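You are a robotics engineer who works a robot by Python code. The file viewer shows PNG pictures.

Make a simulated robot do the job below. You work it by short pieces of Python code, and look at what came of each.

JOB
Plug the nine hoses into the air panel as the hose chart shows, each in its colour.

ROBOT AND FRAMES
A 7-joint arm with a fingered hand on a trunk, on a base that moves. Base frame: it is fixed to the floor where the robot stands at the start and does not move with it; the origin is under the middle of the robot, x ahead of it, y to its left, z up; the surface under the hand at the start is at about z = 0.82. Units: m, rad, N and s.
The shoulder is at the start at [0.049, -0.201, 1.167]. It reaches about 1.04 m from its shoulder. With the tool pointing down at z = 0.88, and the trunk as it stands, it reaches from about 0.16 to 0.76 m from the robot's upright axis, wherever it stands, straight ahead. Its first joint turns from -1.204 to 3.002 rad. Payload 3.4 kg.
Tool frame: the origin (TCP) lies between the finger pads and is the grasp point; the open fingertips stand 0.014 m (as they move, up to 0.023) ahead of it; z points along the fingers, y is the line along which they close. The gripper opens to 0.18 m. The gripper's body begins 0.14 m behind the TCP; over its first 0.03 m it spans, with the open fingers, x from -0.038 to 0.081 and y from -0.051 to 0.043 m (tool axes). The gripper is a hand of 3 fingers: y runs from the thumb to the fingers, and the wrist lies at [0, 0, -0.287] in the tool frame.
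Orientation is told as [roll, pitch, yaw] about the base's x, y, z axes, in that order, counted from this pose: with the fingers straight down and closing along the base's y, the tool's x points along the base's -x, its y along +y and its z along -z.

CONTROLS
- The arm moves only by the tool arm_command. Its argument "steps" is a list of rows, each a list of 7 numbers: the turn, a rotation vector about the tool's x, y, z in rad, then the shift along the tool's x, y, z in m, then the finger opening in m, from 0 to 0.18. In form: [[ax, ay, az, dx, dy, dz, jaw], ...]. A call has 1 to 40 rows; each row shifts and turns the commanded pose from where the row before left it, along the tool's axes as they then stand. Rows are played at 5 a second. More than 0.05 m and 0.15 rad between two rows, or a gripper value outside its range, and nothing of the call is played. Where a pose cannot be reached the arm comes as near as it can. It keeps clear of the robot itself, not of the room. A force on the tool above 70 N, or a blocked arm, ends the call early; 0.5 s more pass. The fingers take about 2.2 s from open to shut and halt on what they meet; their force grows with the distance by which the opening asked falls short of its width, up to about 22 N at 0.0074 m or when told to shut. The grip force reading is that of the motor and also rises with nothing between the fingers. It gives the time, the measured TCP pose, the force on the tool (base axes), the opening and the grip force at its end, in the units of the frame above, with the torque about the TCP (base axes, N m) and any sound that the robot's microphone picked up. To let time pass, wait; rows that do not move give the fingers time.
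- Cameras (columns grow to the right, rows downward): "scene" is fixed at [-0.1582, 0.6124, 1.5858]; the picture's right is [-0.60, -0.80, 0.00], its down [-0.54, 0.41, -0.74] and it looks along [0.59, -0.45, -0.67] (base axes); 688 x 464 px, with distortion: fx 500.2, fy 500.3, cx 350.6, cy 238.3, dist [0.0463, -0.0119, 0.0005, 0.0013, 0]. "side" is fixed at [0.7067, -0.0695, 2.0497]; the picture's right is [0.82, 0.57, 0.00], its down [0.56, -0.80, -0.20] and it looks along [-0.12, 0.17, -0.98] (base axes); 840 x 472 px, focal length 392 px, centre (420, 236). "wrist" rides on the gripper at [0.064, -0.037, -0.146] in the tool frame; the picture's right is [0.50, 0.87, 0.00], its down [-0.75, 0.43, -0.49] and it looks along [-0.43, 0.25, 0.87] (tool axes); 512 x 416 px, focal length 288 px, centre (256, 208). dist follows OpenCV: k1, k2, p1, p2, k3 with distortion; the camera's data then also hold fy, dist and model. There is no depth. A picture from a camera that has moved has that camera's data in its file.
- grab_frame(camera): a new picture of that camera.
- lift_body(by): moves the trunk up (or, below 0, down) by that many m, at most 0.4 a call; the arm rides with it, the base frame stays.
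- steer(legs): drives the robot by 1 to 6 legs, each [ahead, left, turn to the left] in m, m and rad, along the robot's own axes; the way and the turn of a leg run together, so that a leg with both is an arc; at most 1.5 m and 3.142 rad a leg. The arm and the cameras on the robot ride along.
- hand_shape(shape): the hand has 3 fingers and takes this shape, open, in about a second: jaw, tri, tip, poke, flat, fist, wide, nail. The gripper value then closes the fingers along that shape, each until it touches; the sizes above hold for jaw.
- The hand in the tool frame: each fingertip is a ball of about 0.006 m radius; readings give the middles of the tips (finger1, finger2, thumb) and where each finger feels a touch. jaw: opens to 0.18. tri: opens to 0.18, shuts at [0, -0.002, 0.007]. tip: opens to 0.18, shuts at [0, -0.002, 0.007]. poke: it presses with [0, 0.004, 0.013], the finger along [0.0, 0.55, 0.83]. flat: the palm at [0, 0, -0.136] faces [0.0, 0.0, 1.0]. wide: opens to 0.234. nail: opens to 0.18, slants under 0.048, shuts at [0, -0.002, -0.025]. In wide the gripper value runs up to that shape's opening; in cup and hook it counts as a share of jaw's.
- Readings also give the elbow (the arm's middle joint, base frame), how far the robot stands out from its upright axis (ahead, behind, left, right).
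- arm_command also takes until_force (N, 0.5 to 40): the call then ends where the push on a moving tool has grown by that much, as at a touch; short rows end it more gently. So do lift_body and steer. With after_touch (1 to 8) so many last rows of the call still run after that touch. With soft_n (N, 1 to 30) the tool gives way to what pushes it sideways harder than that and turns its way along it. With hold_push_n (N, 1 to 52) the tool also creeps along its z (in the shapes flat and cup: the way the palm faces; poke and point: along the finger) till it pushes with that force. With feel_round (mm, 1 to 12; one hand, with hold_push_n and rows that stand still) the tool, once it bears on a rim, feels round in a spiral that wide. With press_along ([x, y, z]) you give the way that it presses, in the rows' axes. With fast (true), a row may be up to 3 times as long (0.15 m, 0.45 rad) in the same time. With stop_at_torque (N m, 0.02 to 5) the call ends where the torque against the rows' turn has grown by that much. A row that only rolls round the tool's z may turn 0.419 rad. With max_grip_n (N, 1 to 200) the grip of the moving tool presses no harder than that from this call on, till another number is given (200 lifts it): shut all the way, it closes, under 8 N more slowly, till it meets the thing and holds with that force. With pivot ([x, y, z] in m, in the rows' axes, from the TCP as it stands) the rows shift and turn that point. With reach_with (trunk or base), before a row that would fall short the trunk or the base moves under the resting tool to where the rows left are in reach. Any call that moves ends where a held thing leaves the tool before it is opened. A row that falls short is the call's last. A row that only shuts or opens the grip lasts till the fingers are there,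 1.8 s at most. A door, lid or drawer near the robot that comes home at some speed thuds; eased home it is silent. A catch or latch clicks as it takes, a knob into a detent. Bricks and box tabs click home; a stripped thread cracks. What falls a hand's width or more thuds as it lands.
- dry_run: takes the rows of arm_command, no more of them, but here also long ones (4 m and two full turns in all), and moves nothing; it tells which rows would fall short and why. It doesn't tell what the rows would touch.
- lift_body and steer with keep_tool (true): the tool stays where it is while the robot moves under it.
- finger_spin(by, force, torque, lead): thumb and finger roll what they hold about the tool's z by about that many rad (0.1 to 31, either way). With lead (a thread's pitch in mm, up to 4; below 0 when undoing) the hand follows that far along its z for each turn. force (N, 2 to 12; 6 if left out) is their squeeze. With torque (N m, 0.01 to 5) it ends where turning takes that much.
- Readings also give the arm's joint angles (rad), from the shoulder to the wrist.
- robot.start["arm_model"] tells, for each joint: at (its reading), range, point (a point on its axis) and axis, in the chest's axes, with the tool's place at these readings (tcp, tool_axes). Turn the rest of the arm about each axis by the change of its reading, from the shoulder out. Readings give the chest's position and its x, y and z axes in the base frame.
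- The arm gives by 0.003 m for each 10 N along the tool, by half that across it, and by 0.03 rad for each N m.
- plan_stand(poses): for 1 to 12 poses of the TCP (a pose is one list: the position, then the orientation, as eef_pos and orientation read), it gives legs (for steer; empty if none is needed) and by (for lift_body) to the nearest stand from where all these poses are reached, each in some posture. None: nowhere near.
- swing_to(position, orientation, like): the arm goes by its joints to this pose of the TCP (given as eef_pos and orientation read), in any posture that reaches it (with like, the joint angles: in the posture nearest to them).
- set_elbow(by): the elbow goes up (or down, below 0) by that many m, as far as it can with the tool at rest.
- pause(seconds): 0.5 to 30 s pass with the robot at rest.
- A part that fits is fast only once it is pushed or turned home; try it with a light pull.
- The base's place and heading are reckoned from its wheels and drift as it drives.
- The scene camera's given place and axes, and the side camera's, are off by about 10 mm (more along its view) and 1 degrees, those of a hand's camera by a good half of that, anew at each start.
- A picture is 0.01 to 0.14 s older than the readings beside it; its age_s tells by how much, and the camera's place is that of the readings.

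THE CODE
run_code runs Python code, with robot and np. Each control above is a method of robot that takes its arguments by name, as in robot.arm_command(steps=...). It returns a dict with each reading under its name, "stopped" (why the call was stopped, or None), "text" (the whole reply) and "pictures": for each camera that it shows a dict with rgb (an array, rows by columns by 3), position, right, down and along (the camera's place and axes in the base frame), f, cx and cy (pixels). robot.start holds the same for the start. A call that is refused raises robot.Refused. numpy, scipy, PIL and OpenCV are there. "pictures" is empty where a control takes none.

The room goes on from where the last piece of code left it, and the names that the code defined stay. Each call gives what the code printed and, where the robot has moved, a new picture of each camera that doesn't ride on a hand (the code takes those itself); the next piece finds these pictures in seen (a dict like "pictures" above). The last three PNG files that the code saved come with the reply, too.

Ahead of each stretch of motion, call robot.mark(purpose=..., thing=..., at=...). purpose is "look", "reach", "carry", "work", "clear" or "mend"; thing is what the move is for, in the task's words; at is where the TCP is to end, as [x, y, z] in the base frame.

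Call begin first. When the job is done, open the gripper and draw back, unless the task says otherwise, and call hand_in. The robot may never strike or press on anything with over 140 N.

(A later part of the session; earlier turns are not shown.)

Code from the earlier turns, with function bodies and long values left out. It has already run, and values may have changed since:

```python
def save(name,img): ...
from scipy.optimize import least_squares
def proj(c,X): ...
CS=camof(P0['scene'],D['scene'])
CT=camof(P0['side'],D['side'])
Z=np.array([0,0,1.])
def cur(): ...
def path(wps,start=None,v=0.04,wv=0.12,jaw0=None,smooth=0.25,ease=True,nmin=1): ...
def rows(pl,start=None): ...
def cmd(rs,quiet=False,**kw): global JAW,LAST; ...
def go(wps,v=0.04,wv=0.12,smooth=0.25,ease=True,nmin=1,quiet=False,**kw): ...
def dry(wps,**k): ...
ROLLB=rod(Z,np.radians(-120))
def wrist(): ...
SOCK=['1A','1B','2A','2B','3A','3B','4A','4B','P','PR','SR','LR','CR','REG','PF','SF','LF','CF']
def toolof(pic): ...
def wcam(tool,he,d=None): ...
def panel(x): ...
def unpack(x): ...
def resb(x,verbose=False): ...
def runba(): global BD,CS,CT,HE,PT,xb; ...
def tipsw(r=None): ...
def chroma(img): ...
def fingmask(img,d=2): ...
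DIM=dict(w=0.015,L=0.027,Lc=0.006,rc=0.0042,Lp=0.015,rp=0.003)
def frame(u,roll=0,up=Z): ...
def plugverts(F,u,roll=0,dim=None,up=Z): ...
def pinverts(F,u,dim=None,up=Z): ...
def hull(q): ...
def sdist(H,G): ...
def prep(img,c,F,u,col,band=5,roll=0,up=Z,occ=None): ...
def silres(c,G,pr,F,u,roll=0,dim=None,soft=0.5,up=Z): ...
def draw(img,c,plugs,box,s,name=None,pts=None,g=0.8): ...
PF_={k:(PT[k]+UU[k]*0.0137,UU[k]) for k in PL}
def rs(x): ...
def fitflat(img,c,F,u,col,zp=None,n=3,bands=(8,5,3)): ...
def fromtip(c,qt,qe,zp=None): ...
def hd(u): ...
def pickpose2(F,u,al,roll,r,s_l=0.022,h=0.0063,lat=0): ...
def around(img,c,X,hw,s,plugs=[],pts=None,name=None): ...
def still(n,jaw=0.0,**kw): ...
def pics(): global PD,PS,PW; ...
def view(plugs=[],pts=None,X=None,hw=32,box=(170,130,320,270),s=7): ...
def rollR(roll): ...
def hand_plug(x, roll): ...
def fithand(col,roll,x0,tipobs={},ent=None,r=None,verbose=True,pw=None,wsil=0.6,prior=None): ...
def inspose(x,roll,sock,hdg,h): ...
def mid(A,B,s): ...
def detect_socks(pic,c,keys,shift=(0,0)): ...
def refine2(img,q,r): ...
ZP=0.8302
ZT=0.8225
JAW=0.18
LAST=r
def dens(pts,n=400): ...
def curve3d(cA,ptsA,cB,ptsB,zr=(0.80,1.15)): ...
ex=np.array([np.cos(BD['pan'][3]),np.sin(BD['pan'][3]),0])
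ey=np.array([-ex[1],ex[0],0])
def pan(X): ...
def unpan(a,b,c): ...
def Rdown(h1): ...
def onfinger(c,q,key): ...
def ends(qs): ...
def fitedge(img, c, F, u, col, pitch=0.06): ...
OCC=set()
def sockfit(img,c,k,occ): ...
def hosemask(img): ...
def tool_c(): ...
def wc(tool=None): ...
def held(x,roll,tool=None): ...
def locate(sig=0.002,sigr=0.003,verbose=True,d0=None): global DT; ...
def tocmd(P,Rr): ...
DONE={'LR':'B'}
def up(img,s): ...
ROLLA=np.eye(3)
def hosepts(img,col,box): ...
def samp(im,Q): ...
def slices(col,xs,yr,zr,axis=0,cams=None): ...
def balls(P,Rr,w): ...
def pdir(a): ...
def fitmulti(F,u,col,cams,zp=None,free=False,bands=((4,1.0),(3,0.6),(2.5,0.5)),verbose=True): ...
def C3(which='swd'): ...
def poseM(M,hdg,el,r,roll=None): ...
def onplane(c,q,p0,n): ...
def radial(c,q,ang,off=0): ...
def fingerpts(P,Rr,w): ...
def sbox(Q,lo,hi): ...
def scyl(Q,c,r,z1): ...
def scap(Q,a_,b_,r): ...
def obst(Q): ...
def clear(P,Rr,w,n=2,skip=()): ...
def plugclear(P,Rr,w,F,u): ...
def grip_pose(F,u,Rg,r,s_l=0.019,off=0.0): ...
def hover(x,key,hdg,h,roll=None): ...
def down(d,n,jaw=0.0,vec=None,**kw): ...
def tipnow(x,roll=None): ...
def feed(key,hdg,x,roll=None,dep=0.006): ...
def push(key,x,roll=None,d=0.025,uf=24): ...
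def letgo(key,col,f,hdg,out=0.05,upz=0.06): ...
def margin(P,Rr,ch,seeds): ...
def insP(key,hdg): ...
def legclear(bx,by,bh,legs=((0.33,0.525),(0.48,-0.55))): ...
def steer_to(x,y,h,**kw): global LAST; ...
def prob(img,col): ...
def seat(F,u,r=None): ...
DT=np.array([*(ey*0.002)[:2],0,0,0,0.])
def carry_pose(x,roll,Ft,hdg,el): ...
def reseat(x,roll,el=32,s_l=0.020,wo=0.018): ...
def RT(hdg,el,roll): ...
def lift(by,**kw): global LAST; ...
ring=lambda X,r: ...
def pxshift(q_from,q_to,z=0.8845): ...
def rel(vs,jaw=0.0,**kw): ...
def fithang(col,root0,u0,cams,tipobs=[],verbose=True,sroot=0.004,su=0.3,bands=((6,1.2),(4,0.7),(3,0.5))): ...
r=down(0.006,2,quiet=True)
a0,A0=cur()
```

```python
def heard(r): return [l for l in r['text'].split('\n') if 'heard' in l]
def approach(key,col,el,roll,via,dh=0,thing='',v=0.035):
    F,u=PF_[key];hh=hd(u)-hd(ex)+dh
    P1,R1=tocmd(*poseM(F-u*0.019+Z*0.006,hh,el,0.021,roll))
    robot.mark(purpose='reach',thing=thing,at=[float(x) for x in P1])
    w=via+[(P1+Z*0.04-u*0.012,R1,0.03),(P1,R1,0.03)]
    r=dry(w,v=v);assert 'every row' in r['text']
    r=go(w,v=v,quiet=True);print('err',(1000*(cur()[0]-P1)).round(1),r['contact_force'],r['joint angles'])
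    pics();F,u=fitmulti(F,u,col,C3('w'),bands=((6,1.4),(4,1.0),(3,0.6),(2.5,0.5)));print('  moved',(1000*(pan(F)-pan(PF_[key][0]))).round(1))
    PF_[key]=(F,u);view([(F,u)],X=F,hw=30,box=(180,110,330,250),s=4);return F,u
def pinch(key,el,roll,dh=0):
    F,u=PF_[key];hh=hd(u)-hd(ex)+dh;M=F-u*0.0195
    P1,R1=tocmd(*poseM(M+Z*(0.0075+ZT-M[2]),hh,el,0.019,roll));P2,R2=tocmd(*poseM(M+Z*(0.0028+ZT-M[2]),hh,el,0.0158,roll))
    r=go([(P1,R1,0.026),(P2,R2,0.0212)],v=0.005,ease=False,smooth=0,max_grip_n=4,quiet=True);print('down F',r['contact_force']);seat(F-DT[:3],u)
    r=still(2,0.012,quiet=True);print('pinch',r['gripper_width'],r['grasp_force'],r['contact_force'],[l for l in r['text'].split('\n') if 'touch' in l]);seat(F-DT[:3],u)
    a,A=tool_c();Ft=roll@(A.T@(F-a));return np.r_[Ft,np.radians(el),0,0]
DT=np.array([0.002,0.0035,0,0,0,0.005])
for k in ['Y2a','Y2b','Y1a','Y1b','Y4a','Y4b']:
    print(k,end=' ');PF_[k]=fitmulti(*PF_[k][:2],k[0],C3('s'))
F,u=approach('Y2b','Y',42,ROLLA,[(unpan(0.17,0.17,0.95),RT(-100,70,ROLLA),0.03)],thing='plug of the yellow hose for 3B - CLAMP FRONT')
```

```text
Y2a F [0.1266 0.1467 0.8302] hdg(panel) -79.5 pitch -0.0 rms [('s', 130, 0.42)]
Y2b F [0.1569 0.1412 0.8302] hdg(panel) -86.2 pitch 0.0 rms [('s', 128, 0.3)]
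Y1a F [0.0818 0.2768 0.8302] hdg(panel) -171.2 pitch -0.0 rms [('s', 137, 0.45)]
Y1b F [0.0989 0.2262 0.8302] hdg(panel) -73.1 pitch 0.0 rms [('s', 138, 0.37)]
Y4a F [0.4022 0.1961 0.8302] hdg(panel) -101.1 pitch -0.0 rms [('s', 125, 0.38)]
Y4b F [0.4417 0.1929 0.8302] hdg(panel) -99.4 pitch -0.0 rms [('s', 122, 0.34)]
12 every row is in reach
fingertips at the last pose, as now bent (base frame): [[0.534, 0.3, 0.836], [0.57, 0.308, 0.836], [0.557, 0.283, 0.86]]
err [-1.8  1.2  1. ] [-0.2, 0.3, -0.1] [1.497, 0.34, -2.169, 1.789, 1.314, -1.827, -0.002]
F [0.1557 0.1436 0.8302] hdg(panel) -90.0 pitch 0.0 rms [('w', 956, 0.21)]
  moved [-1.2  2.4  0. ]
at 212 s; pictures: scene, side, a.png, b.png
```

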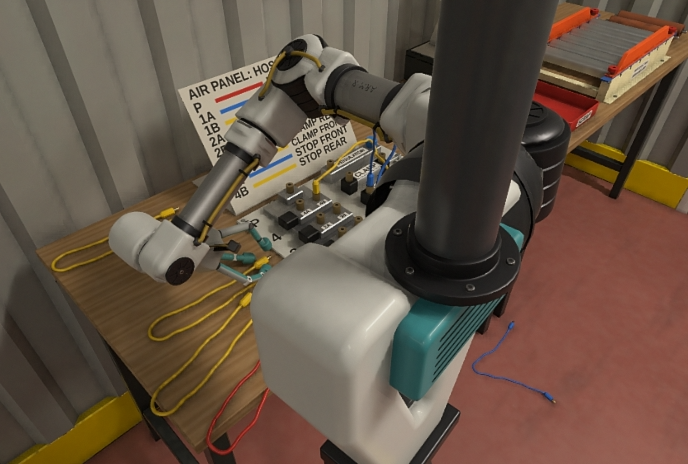

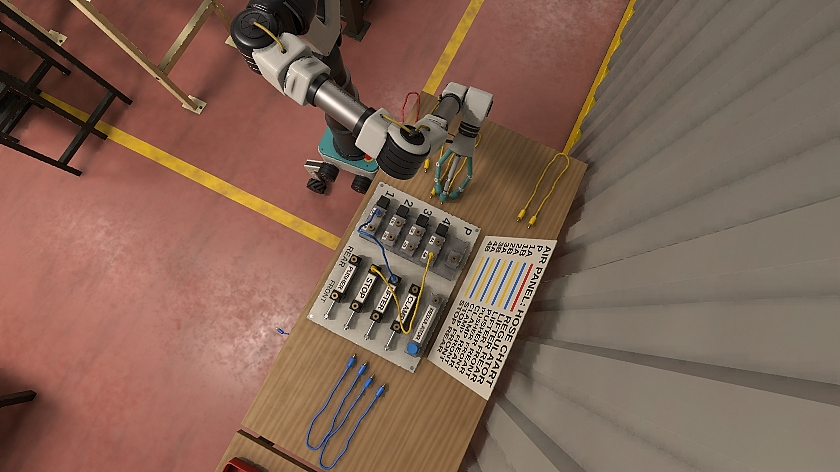

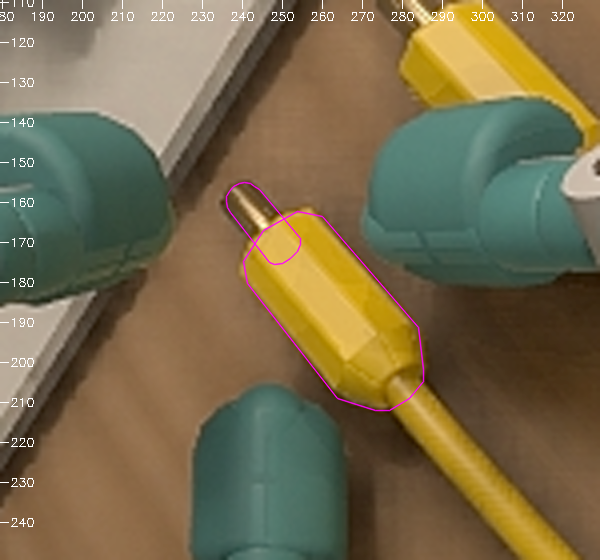

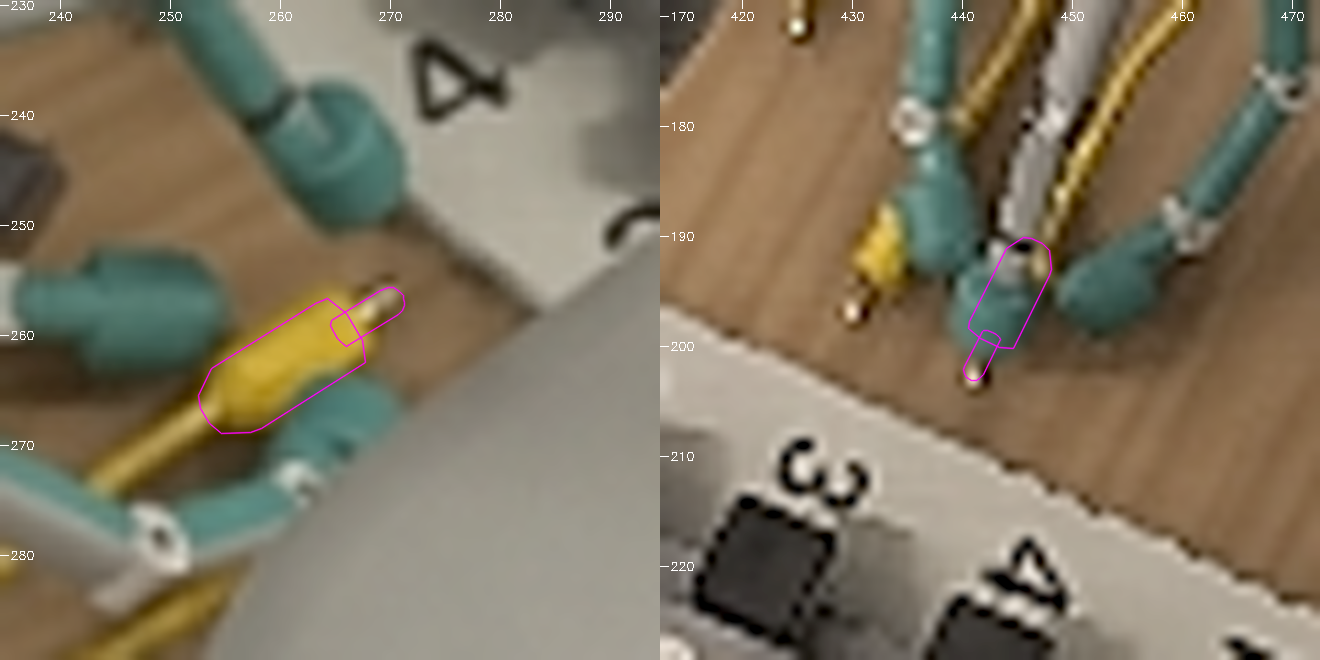

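```python
PF_['Y1a']=(unpan(0.0595,0.2166,ZP),pdir(-75.2));PF_['Y2a']=(unpan(0.1181,0.1453,ZP),pdir(-90.6));PF_['Y1b']=(unpan(0.0988,0.2265,ZP),pdir(-74.3))
def hop(x,col,roll,Ft,hdg,via=None,el=32,thing='',box=(60,20,400,300)):
    Pt,Rt=carry_pose(x,roll,Ft,hdg,el);a0,A0=cur()
    robot.mark(purpose='carry',thing=thing,at=[float(v) for v in Pt])
    w=[(a0+Z*0.014+(Pt-a0)*0.08,A0,0.012)]+(via or [])+[(Pt-pdir(hdg)*0.014+Z*0.004,Rt,0.012),(Pt,Rt,0.012)]
    r=dry(w,v=0.022);assert 'every row' in r['text']
    r=go(w,v=0.022,quiet=True);print('hop',r['gripper_width'],r['grasp_force'],r['contact_force'],(1000*(cur()[0]-Pt)).round(1))
    pics();x=x.copy();x[3]=np.radians(el+2);x=fithand(col,roll,x);Fh,uh_,_,_=held(x,roll);seat(Fh-DT[:3],uh_);print(pan(Fh).round(4),'hdg',round(hd(uh_)-hd(ex)),'pitch',round(np.degrees(np.arcsin(uh_[2]))))
    ye=0.11 if pan(Ft)[1]>0 else -0.3795
    draw(PW['rgb'],wc(),[held(x,roll)],box,3,'a.png',[unpan(v,ye,0.829) for v in np.arange(-0.05,0.31,0.02)]+[PT[k] for k in SOCK]);return x
xh=pinch('Y2b',42,ROLLA)
xh=hop(xh,'Y',ROLLA,unpan(0.215,0.0975,0.841),-88,thing='yellow hose plug (to the plate edge to seat the grip, then CLAMP FRONT)')
```

```text
down F [-0.8, 0.8, 4.6]
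  s [19.3 20.4  3.1] d [  3.6   3.3 -12.1] lat [ 11.4 -15.6  -2.8]
pinch 0.0165 4.0 [-1.0, 0.0, 3.6] ['touch: [[0.0105, 0.0037, 0.0056], [-0.0082, 0.0053, 0.0082], [-0.0006, -0.0089, 0.0084]]']
  s [18.8 20.   8.1] d [  2.9   4.7 -10.7] lat [  9.4 -14.9  -2.5]
7 every row is in reach
fingertips at the last pose, as now bent (base frame): [[0.608, 0.263, 0.835], [0.631, 0.268, 0.834], [0.621, 0.257, 0.85]]
hop 0.0152 4.4 [0.4, 0.0, -0.4] [-2.4 -2.2  1.3]
x mm [-0.7 -7.8 22. ] al,yaw,spin [ 37.   -1.2 -20.9] tip [ -1.  -16.8  34. ] sil 0.17 341 tipres [] [] d [12.4 12.1 12.1] stations [19.2 19.8 10.1]
  s [19.3 19.8 10.2] d [  0.2   2.1 -12.1] lat [ 12.4 -11.9   1. ]
[0.2159 0.0948 0.8378] hdg -87 pitch 5
at 217 s; pictures: scene, side, a.png
```

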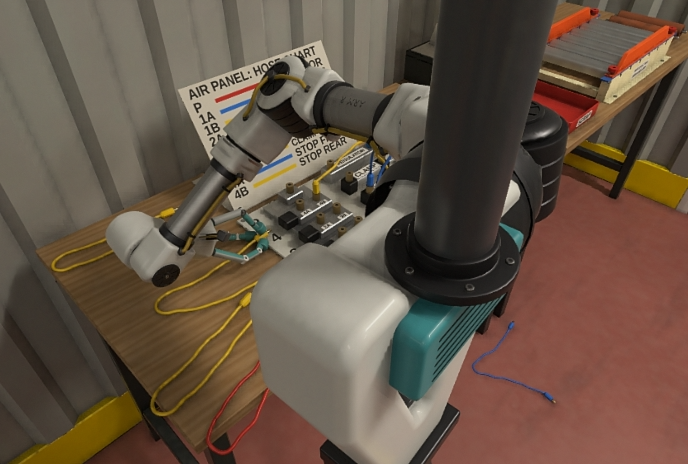

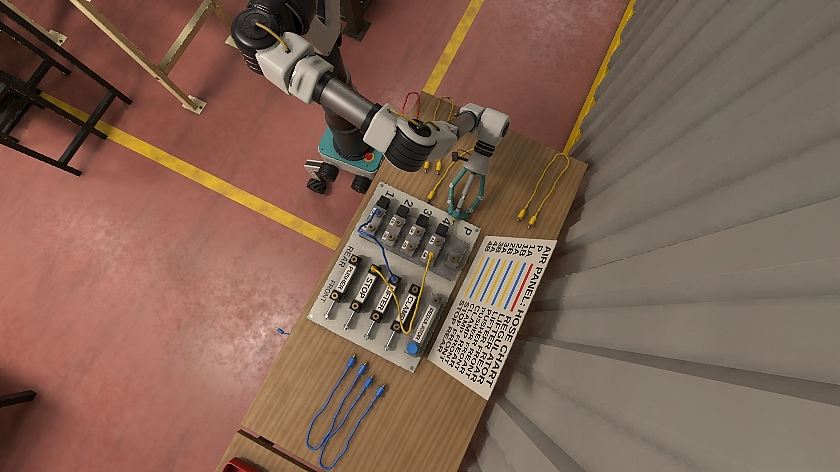

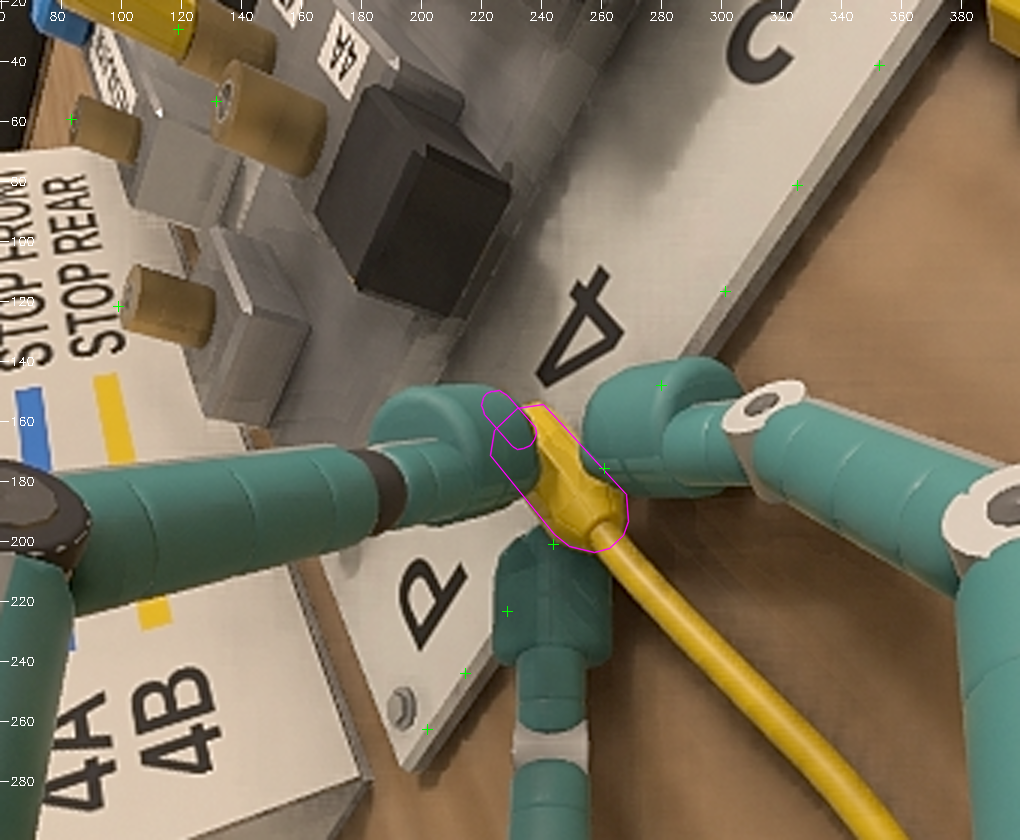

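```python
def reseat(x,col,roll,el=30,s_l=0.0198,wo=0.0185,on=0.0125):
    Fh,uh_,_,_=held(x,roll);hh=hd(uh_)-hd(ex);uu=pdir(hh);a0,A0=cur()
    y=pan(Fh)[1];dy=(0.11-on-y) if y>0 else (-0.3795+on-y);sh=ey*dy;Fh=Fh+sh
    M=Fh-uu*s_l;M[2]=ZT+0.0042
    P2,R2=tocmd(*poseM(M,hh,el,0.0138,roll))
    dz=Fh[2]-0.011*uh_[2]-0.8358;Pa=a0+sh-Z*max(dz,0.0005)
    pl=[(Pa,A0,JAW),(Pa*0.55+P2*0.45,R2,wo),(P2,R2,wo)]
    if np.linalg.norm(Pa-a0)>0.006: pl=[((a0+Pa)/2,A0,JAW)]+pl
    r=cmd(rows(pl),quiet=True);Fe=Fh.copy();Fe[2]=0.8363;Fe-=DT[:3];print('sunk F',r['contact_force']);seat(Fe,uu)
    r=still(2,0.0,max_grip_n=6,quiet=True);seat(Fe,uu);print([l for l in r['text'].split('\n') if 'touch' in l],r['fingertips'])
    a0,A0=cur();r=go([(a0+Z*0.035+uu*0.003,A0,0.0)],v=0.018,max_grip_n=9,quiet=True)
    pics();x=fithand(col,roll,np.array([0,-0.007,0.022,np.radians(22),0,0]));Fh,uh_,_,_=held(x,roll);seat(Fh-DT[:3],uh_);print(r['fingertips'],r['grasp_force'],[l for l in r['text'].split('\n') if 'touch' in l])
    view([held(x,roll)],hw=30,box=(180,110,330,250),s=4);return x
xh=reseat(xh,'Y',ROLLA)
```

```text
sunk F [-0.3, -0.1, 5.4]
  s [18.  18.5  7.8] d [  6.3   8.6 -10.2] lat [ 12.2 -15.5  -1.7]
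  s [18.3 19.8  9.2] d [  6.1   7.4 -10.8] lat [ 9.1 -9.9 -1. ]
['touch: [[0.0068, 0.0024, 0.0081], [-0.0069, 0.0033, 0.007], [-0.0004, -0.013, 0.0077]]'] [[0.0102, 0.003, 0.0075], [-0.0088, 0.0049, 0.0067], [0.0001, -0.0162, 0.0068]]
x mm [ -1.1 -10.   25.1] al,yaw,spin [21.9 -0.7 -3.7] tip [ -1.2 -15.6  39. ] sil 0.21 333 tipres [] [] d [11.9 10.6 10.6] stations [23.1 22.6 16.2]
  s [23.1 22.5 16.2] d [  5.    7.  -10.5] lat [10.8 -8.   1.6]
[[0.01, 0.0032, 0.0057], [-0.0088, 0.0049, 0.0067], [0.0007, -0.0137, 0.0062]] 8.7 ['touch: [[0.0061, 0.0024, 0.006], [-0.0063, 0.0022, 0.0057], [-0.0013, -0.0108, 0.0068]]']
at 221 s; pictures: scene, side, a.png, b.png
```

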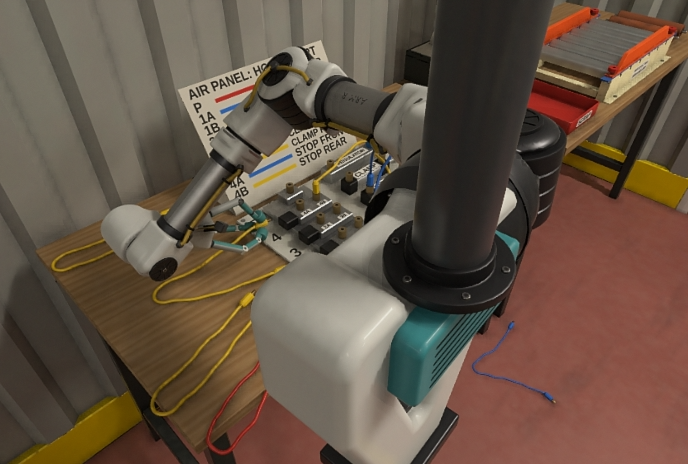

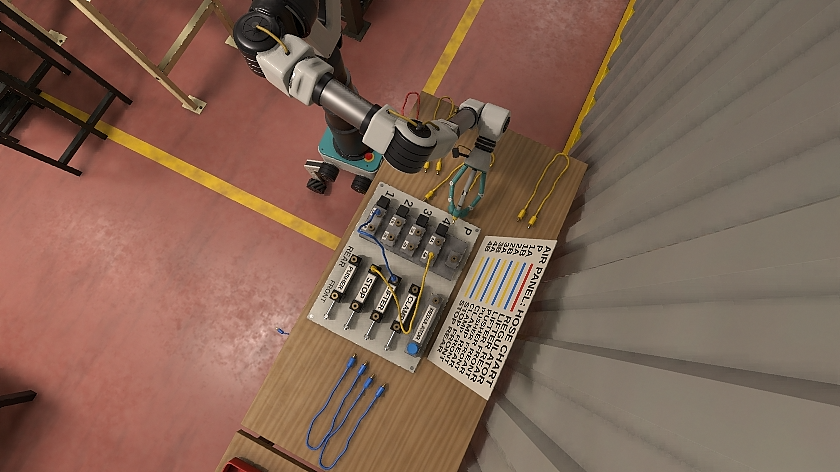

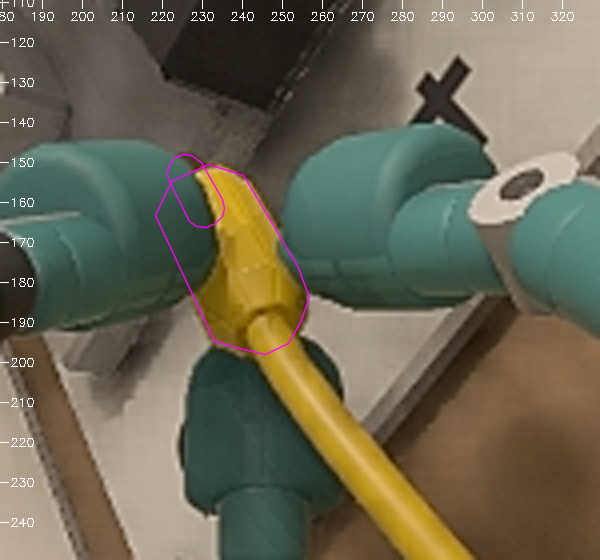

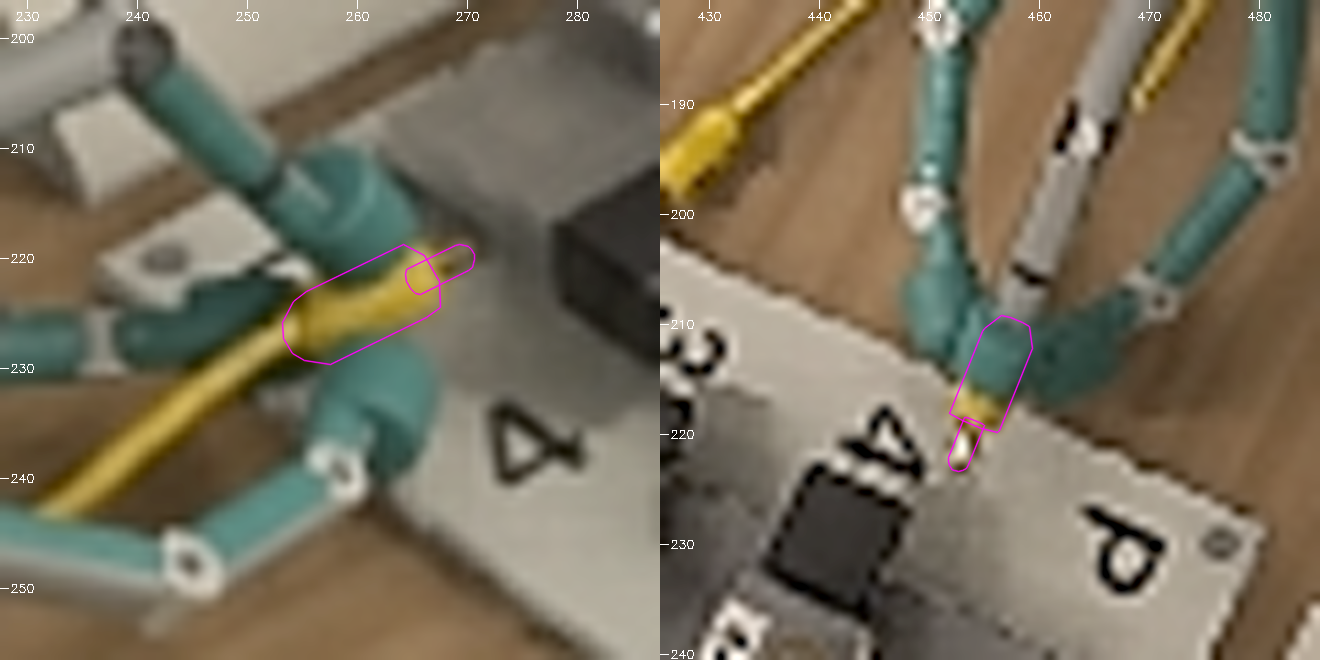

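```python
PRI=[.005,.005,.0015,.2,.15,.3]
def arrive(key,col,x,roll,hdg,via,h=0.016,v=0.032,z0=0.022,box=(150,90,350,290),**kw):
    x_=x.copy();x_[2]=z0;x_[3]=np.radians(18);x_[1]=-0.007
    Ph,Rhv=tocmd(*hover(x_,key,hdg,h,roll))
    robot.mark(purpose='carry',thing={'Y':'yellow','B':'blue','R':'red'}[col]+' hose plug to socket '+key,at=[float(v_) for v_ in Ph])
    w=via+[(Ph+Z*0.05-pdir(hdg)*0.005,Rhv,0),(Ph,Rhv,0)]
    r=dry(w,v=v,wv=0.1);assert 'every row' in r['text']
    print('clear',min(clear(p_,R_,0.018,1)[0] for p_,R_,j in path(w,v=v)[2:]))
    r=go(w,v=v,wv=0.1,quiet=True,**kw);print(r['stopped'],r['contact_force'],r['fingertips'],r['grasp_force'],[l for l in r['text'].split('\n') if 'touch' in l or 'heard' in l])
    pics();locate(sig=0.004,sigr=0.005)
    x=fithand(col,roll,x_,prior=PRI);print('tip off',(1000*(pan(tipnow(x,roll))-pan(PT[key]))).round(1))
    view([held(x,roll)],pts=[PT[key]],hw=30,box=box,s=4);return x
xh=arrive('CF','Y',xh,ROLLA,-92,[(unpan(0.21,0.06,0.985),RT(-90,45,ROLLA),0),(unpan(0.205,-0.12,1.04),RT(-92,75,ROLLA),0)])
```

```text
20 every row is in reach
fingertips at the last pose, as now bent (base frame): [[0.654, -0.122, 0.935], [0.673, -0.118, 0.934], [0.666, -0.137, 0.93]]
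clear (37.3, 'CF', 'th', 0)
None [-0.4, 0.5, -0.7] [[0.0103, 0.0014, 0.0062], [-0.0099, 0.0042, 0.0064], [-0.0004, -0.0145, 0.0061]] 9.0 ['touch: [[0.0052, 0.0013, 0.0063], [-0.0064, 0.0016, 0.006], [-0.0011, -0.0113, 0.0077]]']
DT [ 4.6  4.6 -1.6 -2.7 -0.7  8.6] {'3A': 10.5, '3B': 5.9, '4A': 2.8, 'LF': 0.2, 'CF': 0.1}
x mm [ 2.7 -4.6 24.6] al,yaw,spin [ 7.   7.9 11.2] tip [ 4.7 -6.5 39.4] sil 0.26 297 tipres [] [] d [10.8 11.8 12.1] stations [17.8 20.7 17.5]
tip off [-2.3  6.3 15. ]
at 228 s; pictures: scene, side, a.png, b.png
```

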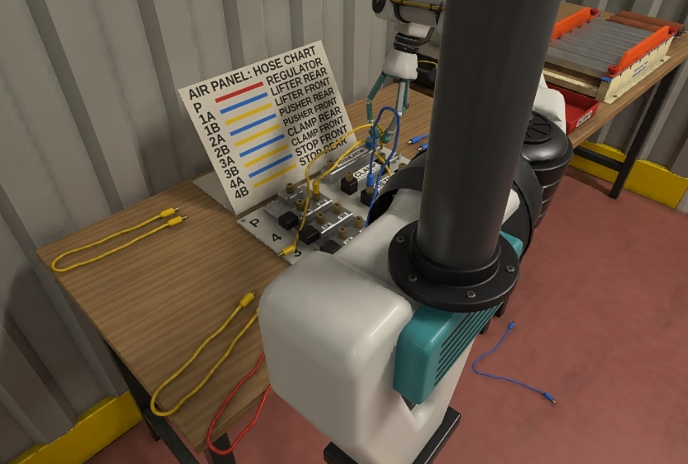

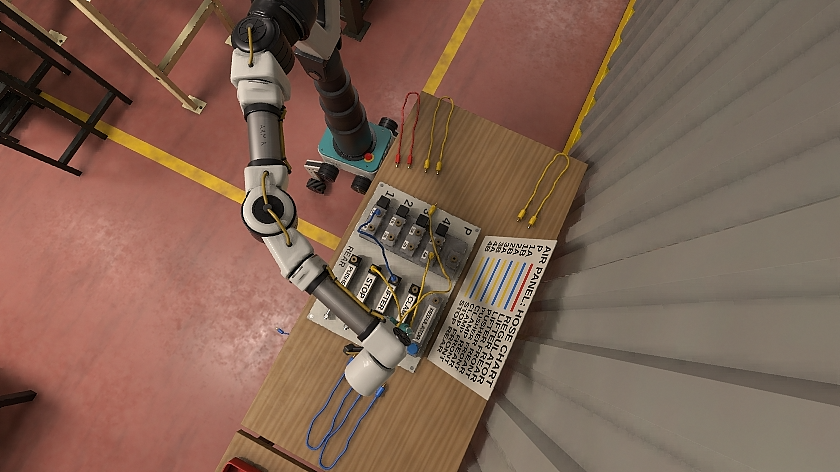

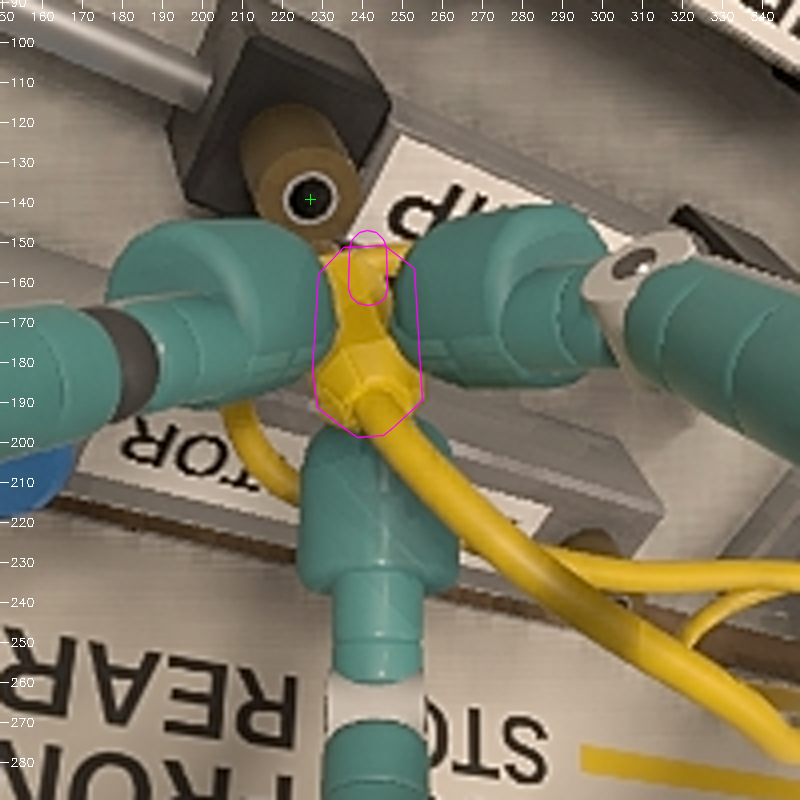

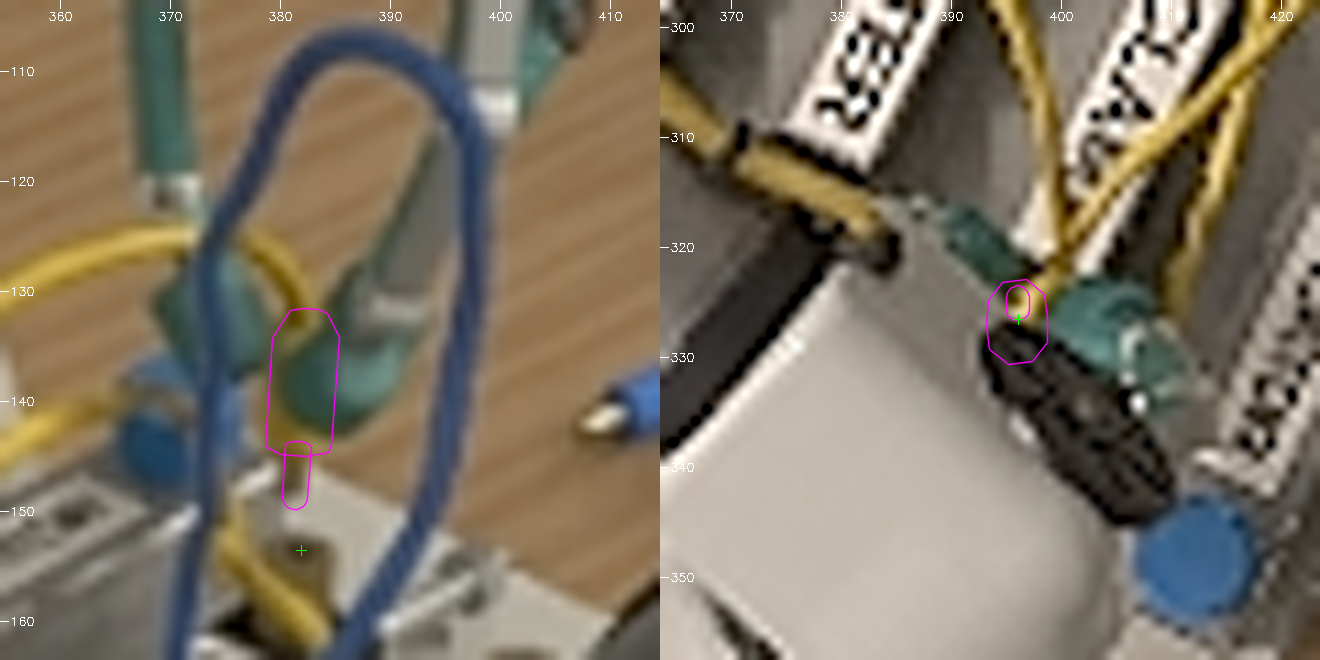

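```python
def locate(sig=0.003,sigr=0.003,verbose=True,d0=None,skip=('P','REG'),far=0.3):
    global DT
    img=PW['rgb'];occ=fingmask(img,1)|hosemask(img);d0=DT.copy() if d0 is None else d0.copy();d0[2:5]=0;c=wcam(cur(),HE,d0)
    o={k:sockfit(img,c,k,occ) for k in SOCK if k not in OCC and k not in skip and np.linalg.norm(PT[k]-c['t'])<far};o={k:v for k,v in o.items() if v is not None}
    for it in range(3):
        if not o: print('no sockets');return o
        Xs=np.array([PT[k] for k in o]);Qs=np.array(list(o.values()))
        s=least_squares(lambda d:np.r_[((proj(wcam(cur(),HE,d),Xs)-Qs)/0.35).ravel(),(d[:2]-d0[:2])/sig,d[2]/0.0007,d[3:5]/0.0015,(d[5]-d0[5])/sigr],d0,loss='soft_l1',x_scale=0.001)
        e=np.linalg.norm(proj(wcam(cur(),HE,s.x),Xs)-Qs,axis=1)
        if e.max()<1.2 or it==2: break
        o.pop(list(o)[int(e.argmax())])
    DT=s.x
    if verbose: print('DT',(DT*1000).round(1),{k:float(x.round(1)) for k,x in zip(o,e)})
    return o
locate(d0=np.array([0.0035,0.004,0,0,0,0.0055]))
def zoom(pgs,box=(205,125,275,210),s=9,pts=None,g=0.7):
    save('a.png',np.hstack([draw(PW['rgb'],wc(),pgs,box,s,None,pts,g=g),draw(PW['rgb'],wc(),[],box,s,None,g=g)]))
zoom([held(xh,ROLLA)],pts=[PT['CF']])
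save('b.png',np.hstack([draw(PS['rgb'],CS,[held(xh,ROLLA)],(368,122,396,162),16,None,[PT['CF']]),draw(PS['rgb'],CS,[],(368,122,396,162),16)]))
```

```text
DT [ 4.6  4.  -0.6  0.  -0.1  5.8] {'LF': 0.2, 'CF': 0.2}
at 228 s; pictures: a.png, b.png
```

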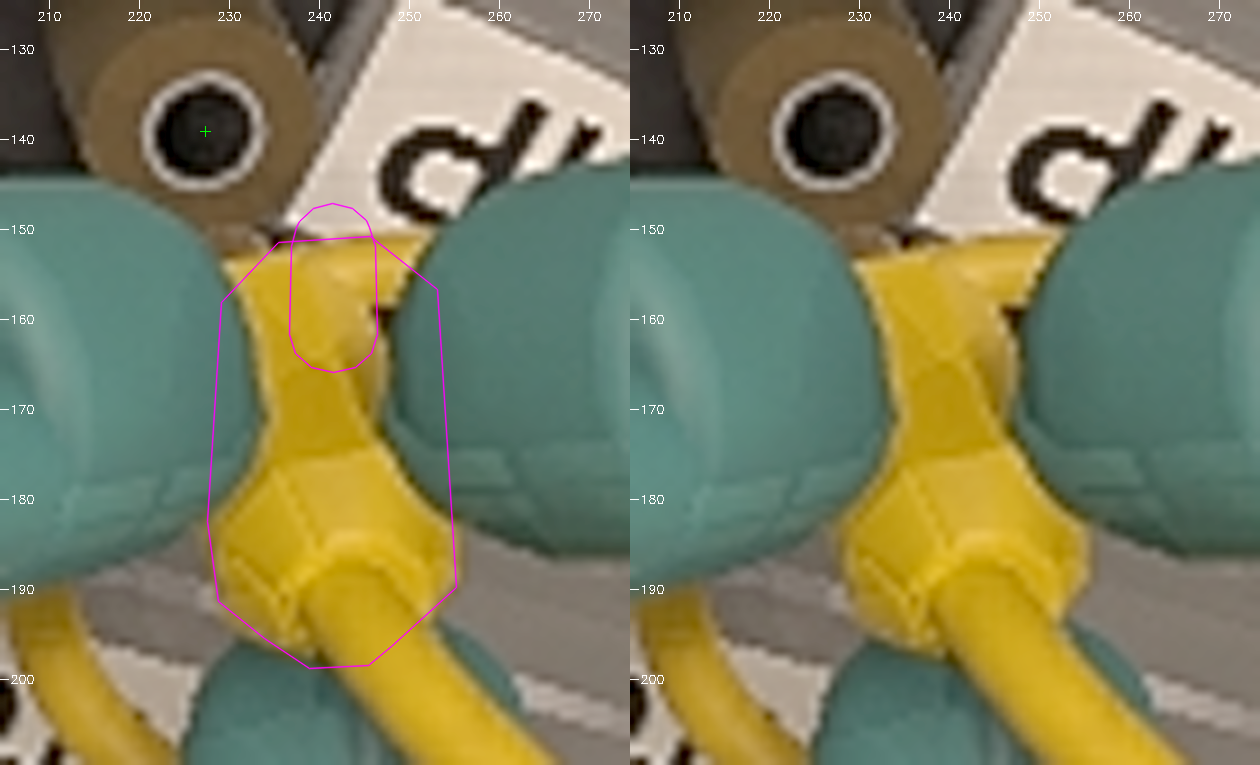

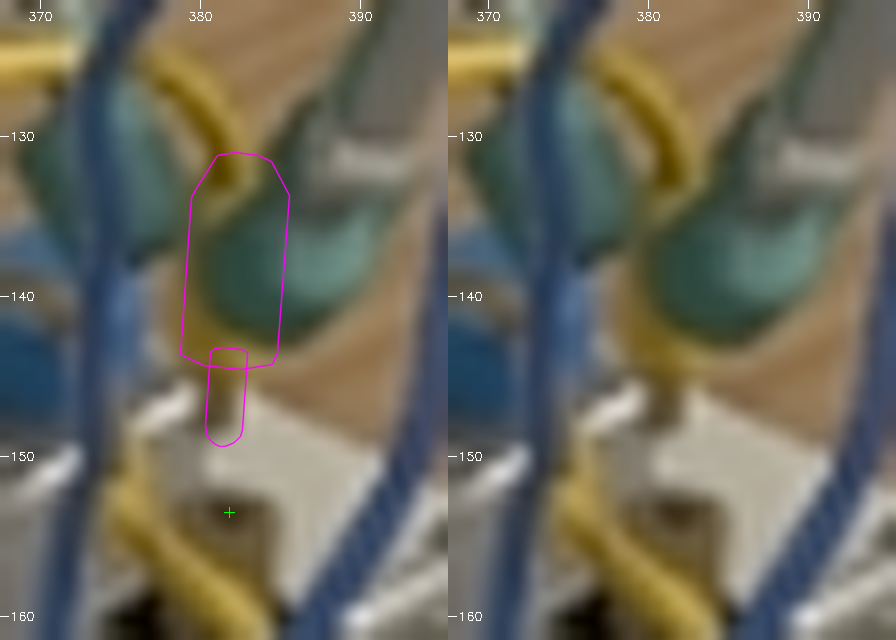

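```python
def fitverts(roll,x0,rear=[],front=[],tip=None,stip=None,root=None,sz=0.0015,verbose=True):
    ct=wcam((np.zeros(3),np.eye(3)),HE);tp=np.array(LAST['fingertips']);a,A=tool_c();Rv=0.0078;best_=None
    def rings(y):
        F,u,upv=hand_plug(y,roll);_,e1,e2=frame(u,y[5],upv);an=np.radians(22.5+45*np.arange(8));rg=Rv*(np.outer(np.cos(an),e1)+np.outer(np.sin(an),e2))
        return F,u,proj(ct,F-u*DIM['L']+rg),proj(ct,F+rg)
    def f(y,parts=False):
        F,u,Qr,Qf=rings(y);o=[]
        for Q,L in ((Qr,rear),(Qf,front)):
            o.append(np.concatenate([(Q[np.linalg.norm(Q-q,axis=1).argmin()]-q)/0.6 for q in L]) if len(L) else np.zeros(0))
        o.append((proj(ct,F+u*0.0125)-tip)/0.7 if tip is not None else np.zeros(0))
        o.append((proj(CS,a+A@(F+u*0.0135))-stip)/0.5 if stip is not None else np.zeros(0))
        o.append((proj(ct,F-u*0.031)-root)/1.0 if root is not None else np.zeros(0))
        o.append((np.linalg.norm(np.cross(tp-F,u),axis=1)-0.0113)/0.001)
        o.append((y-x0)/[.005,.005,sz,.2,.2,1.0]);return o if parts else np.concatenate(o)
    for sp in (-0.26,0,0.26):
        y0=np.array(x0,float);y0[5]=sp;s=least_squares(f,y0,loss='soft_l1',x_scale=[.001,.001,.001,.03,.03,.1])
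        if best_ is None or s.cost<best_.cost: best_=s
    x=best_.x;F,u,upv=hand_plug(x,roll)
    if verbose: print('x',(x[:3]*1000).round(1),np.degrees(x[3:]).round(1),'tip(tool)',((F+u*0.015)*1000).round(1),'res',[o.round(1).tolist() for o in f(x,True)[:6]],'stations',((F-tp)@u*1000).round(1))
    return x
x0_=np.array([0,-0.008,0.0225,np.radians(17),0,0])
xh=fitverts(ROLLA,x0_,rear=[(228,184),(236,176),(246.5,174.5),(229.5,192),(237,197)],front=[(238.5,152.5),(229.3,153.8)],tip=(230,153.7),stip=(381,147.3))
print('tip off',(1000*(pan(tipnow(xh,ROLLA))-pan(PT['CF']))).round(1))
zoom([held(xh,ROLLA)],pts=[PT['CF']],s=7)
```

```text
x [-0.5 -8.  24.3] [15.4  0.8 13.3] tip(tool) [ -0.3 -12.   38.8] res [[0.7, -0.8, -0.3, -0.3, 0.7, -0.1, -0.6, 1.0, 0.1, 1.2], [-0.1, -0.1, -1.3, -0.4], [1.2, 0.4], [0.9, 0.6], [], [0.6, 0.2, -0.3]] stations [19.8 20.6 15.8]
tip off [ 2.5  0.1 15. ]
at 228 s; pictures: a.png
```

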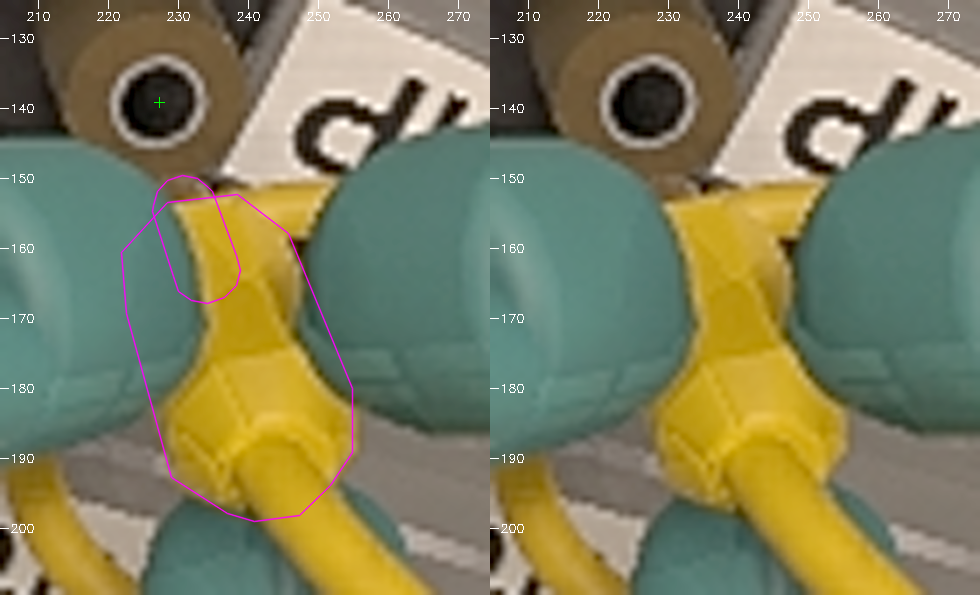

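```python
def insert(key,hdg,x,roll,grip=18):
    Pi,Ri=tocmd(*hover(x,key,hdg,0.003,roll));a0=cur()[0]
    robot.mark(purpose='work',thing='push the plug into socket '+key,at=[float(v) for v in Pi-Z*0.02])
    pl=path([(Pi,Ri,0.0)],v=0.006,wv=0.05,ease=False,nmin=2)+[(Pi-Z*d,Ri,0.0) for d in (0.001,0.004,0.007,0.0095)]
    r=cmd(rows(pl),until_force=6,quiet=True);dep=Pi[2]-0.003-cur()[0][2]
    print('fed %.1f mm'%(dep*1000),r['contact_force'],bool(r['stopped']),heard(r))
    if r['stopped'] and dep<0.0045: return False
    return home(key,grip)
def home(key,grip=18,d=0.025):
    a0=cur()[0]
    r=down(d,6,until_force=29,max_grip_n=grip,quiet=True);hs=heard(r)
    print('push',(1000*(cur()[0]-a0)).round(1),r['contact_force'],bool(r['stopped']),hs,r['fingertips'])
    if not hs and not r['stopped']:
        r=down(0.005,2,quiet=True);hs=heard(r);print('more',(1000*(cur()[0]-a0)).round(1),r['contact_force'],hs)
    return any('snap' in h for h in hs)
def release(key,col,hdg,path_,w=0.032,v=0.03):
    OCC.add(key);DONE[key]=col;f=max(LAST['contact_force'][2],0)
    robot.mark(purpose='clear',thing='plug in socket '+key,at=[float(v_) for v_ in cur()[0]+path_[-1][0]])
    d=f*0.00048+0.001
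    r=rel([Z*d/2,Z*d/2] if d>0.005 else [Z*d],quiet=True);print('eased',r['contact_force'],heard(r));still(1,w,quiet=True)
    a0,A0=cur();r=go([(a0+Z*0.018+pdir(hdg)*0.006,A0,w)]+[(a0+p_,A0 if R_ is None else R_,w) for p_,R_ in path_],v=v,quiet=True);print(r['contact_force'],r['stopped'],heard(r))
    pics()
def over(boxs=(230,70,430,290),boxd=(320,170,480,360)):
    i1=draw(PS['rgb'],CS,[],boxs,4);i2=draw(PD['rgb'],CT,[],boxd,5);H=max(len(i1),len(i2))
    save('a.png',np.hstack([np.pad(i,((0,H-len(i)),(0,0),(0,0))) for i in (i1,i2)]))
ok=insert('CF',-92,xh,ROLLA)
if ok:
    release('CF','Y',-92,[(Z*0.06+pdir(-92)*0.03,None),(Z*0.14+pdir(-92)*0.02,RT(-92,92,ROLLA))]);over()
```

```text
fed 6.3 mm [-1.5, -0.5, 4.5] False []
push [ -1.   -3.1 -13.4] [-1.9, -6.0, 26.6] False ['heard: snap'] [[0.009, 0.0029, 0.0058], [-0.009, 0.0075, 0.0073], [0.0004, -0.0097, 0.0029]]
eased [-1.0, -3.6, 6.7] []
[-0.6, 1.0, 0.0] None []
at 238 s; pictures: scene, side, a.png
```

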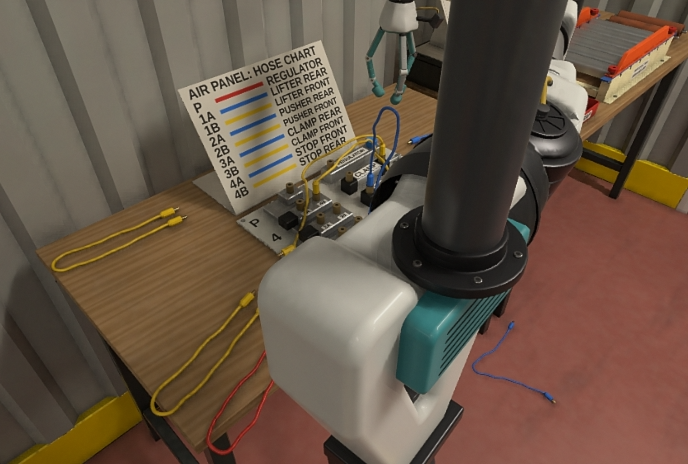

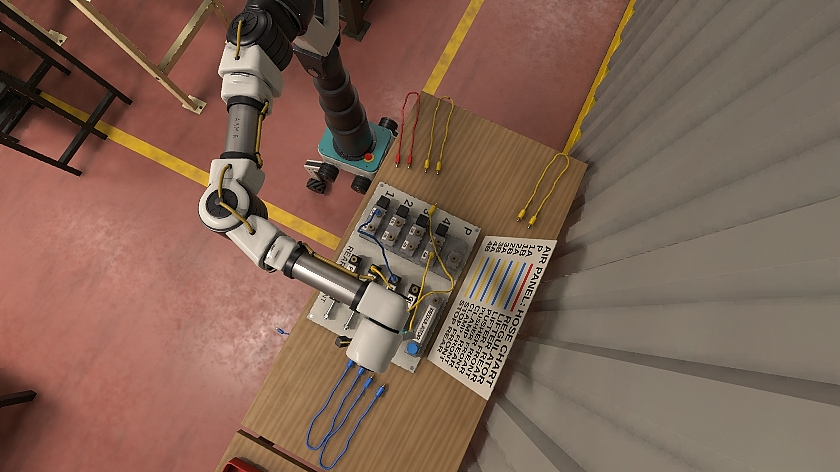

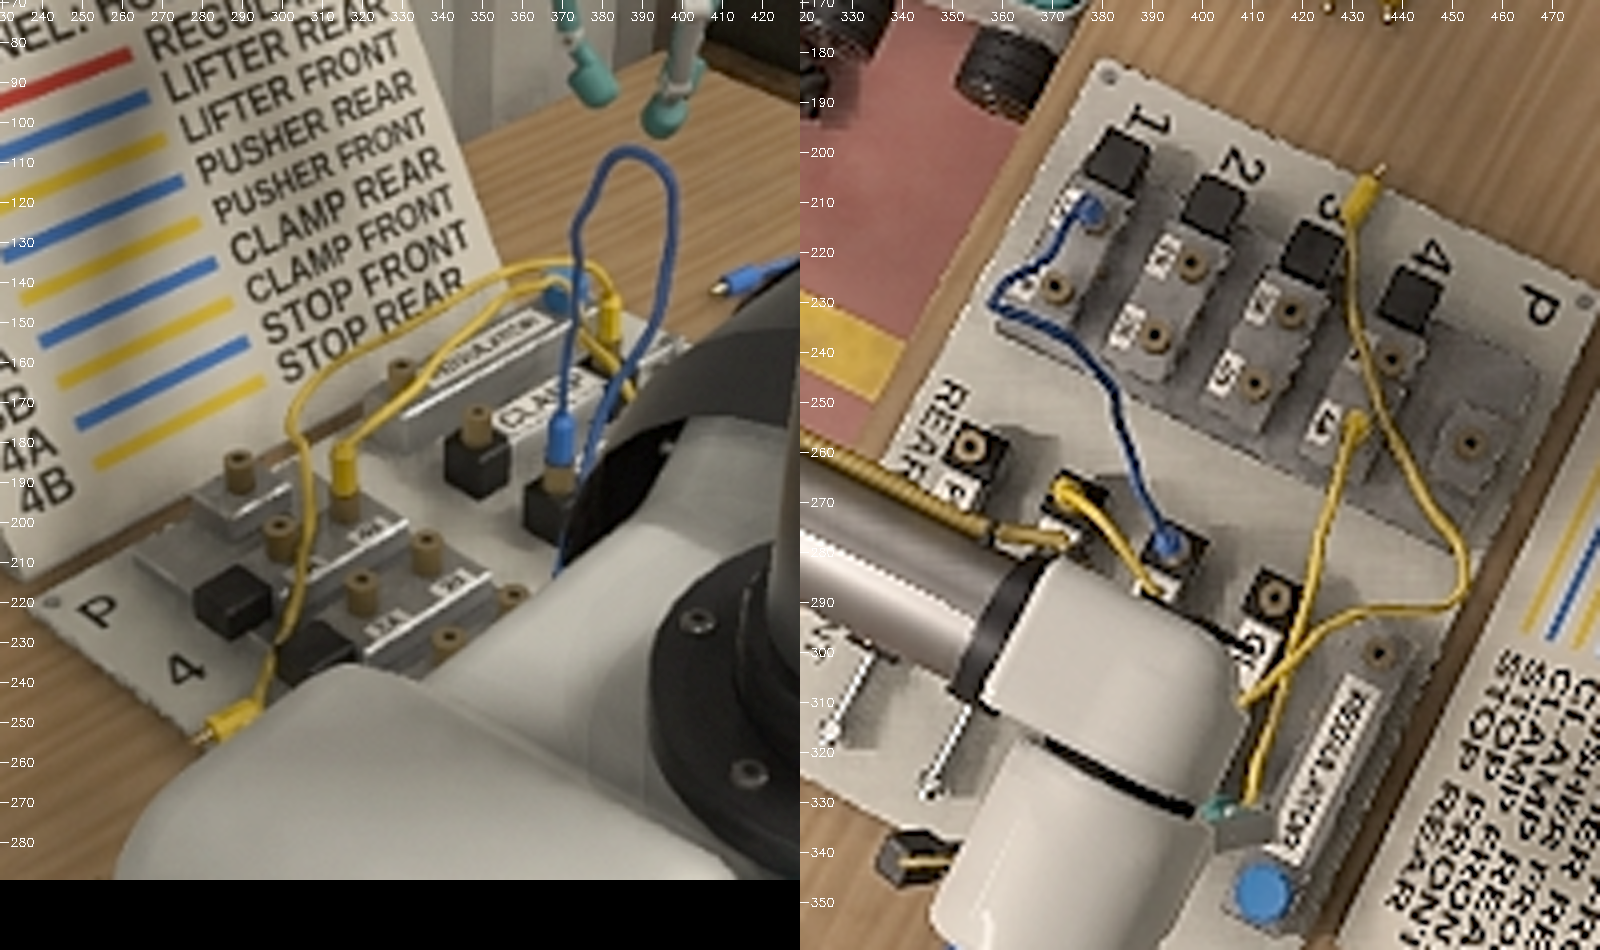

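```python
ps=[(293.5,246),(295.5,240),(297,235),(300,225),(304,212),(306,198),(305,185),(302,175),(306,165),(320,156),(345,143)]
pd=[(430.3,212),(429.8,222),(430.5,235),(434,246),(440,260),(447,273),(452,281),(452,289),(440,291),(425,294),(410,309)]
C=curve3d(CS,ps,CT,pd,(0.825,1.05));print(np.c_[pan(C[:,:3]),C[:,3]].round(3))
F,u=fitmulti(unpan(0.145,0.108,0.8363),pdir(92),'Y',C3('d'),zp=0.8363);print('root',pan(F-u*0.031).round(4),proj(CS,F-u*0.031))
save('a.png',np.hstack([draw(PS['rgb'],CS,[(F,u)],(270,195,330,265),11),draw(PD['rgb'],CT,[(F,u)],(405,195,455,250),14)]))
```

```text
[[ 0.144  0.075  0.833  0.053]
 [ 0.148  0.065  0.842  0.079]
 [ 0.151  0.057  0.849  0.07 ]
 [ 0.159  0.04   0.864  0.034]
 [ 0.171  0.017  0.88   0.056]
 [ 0.232 -0.042  0.854  0.036]
 [ 0.259 -0.064  0.867  0.042]
 [ 0.163  0.022  0.986  0.065]
 [ 0.265 -0.076  0.916  0.007]
 [ 0.277 -0.132  0.91   0.146]
 [ 0.234 -0.176  0.947  0.134]]
F [0.1417 0.1099 0.8363] hdg(panel) 86.8 pitch -0.0 rms [('d', 87, 0.21)]
root [0.1399 0.079  0.8363] [293.1022 246.6936]
at 238 s; pictures: a.png
```

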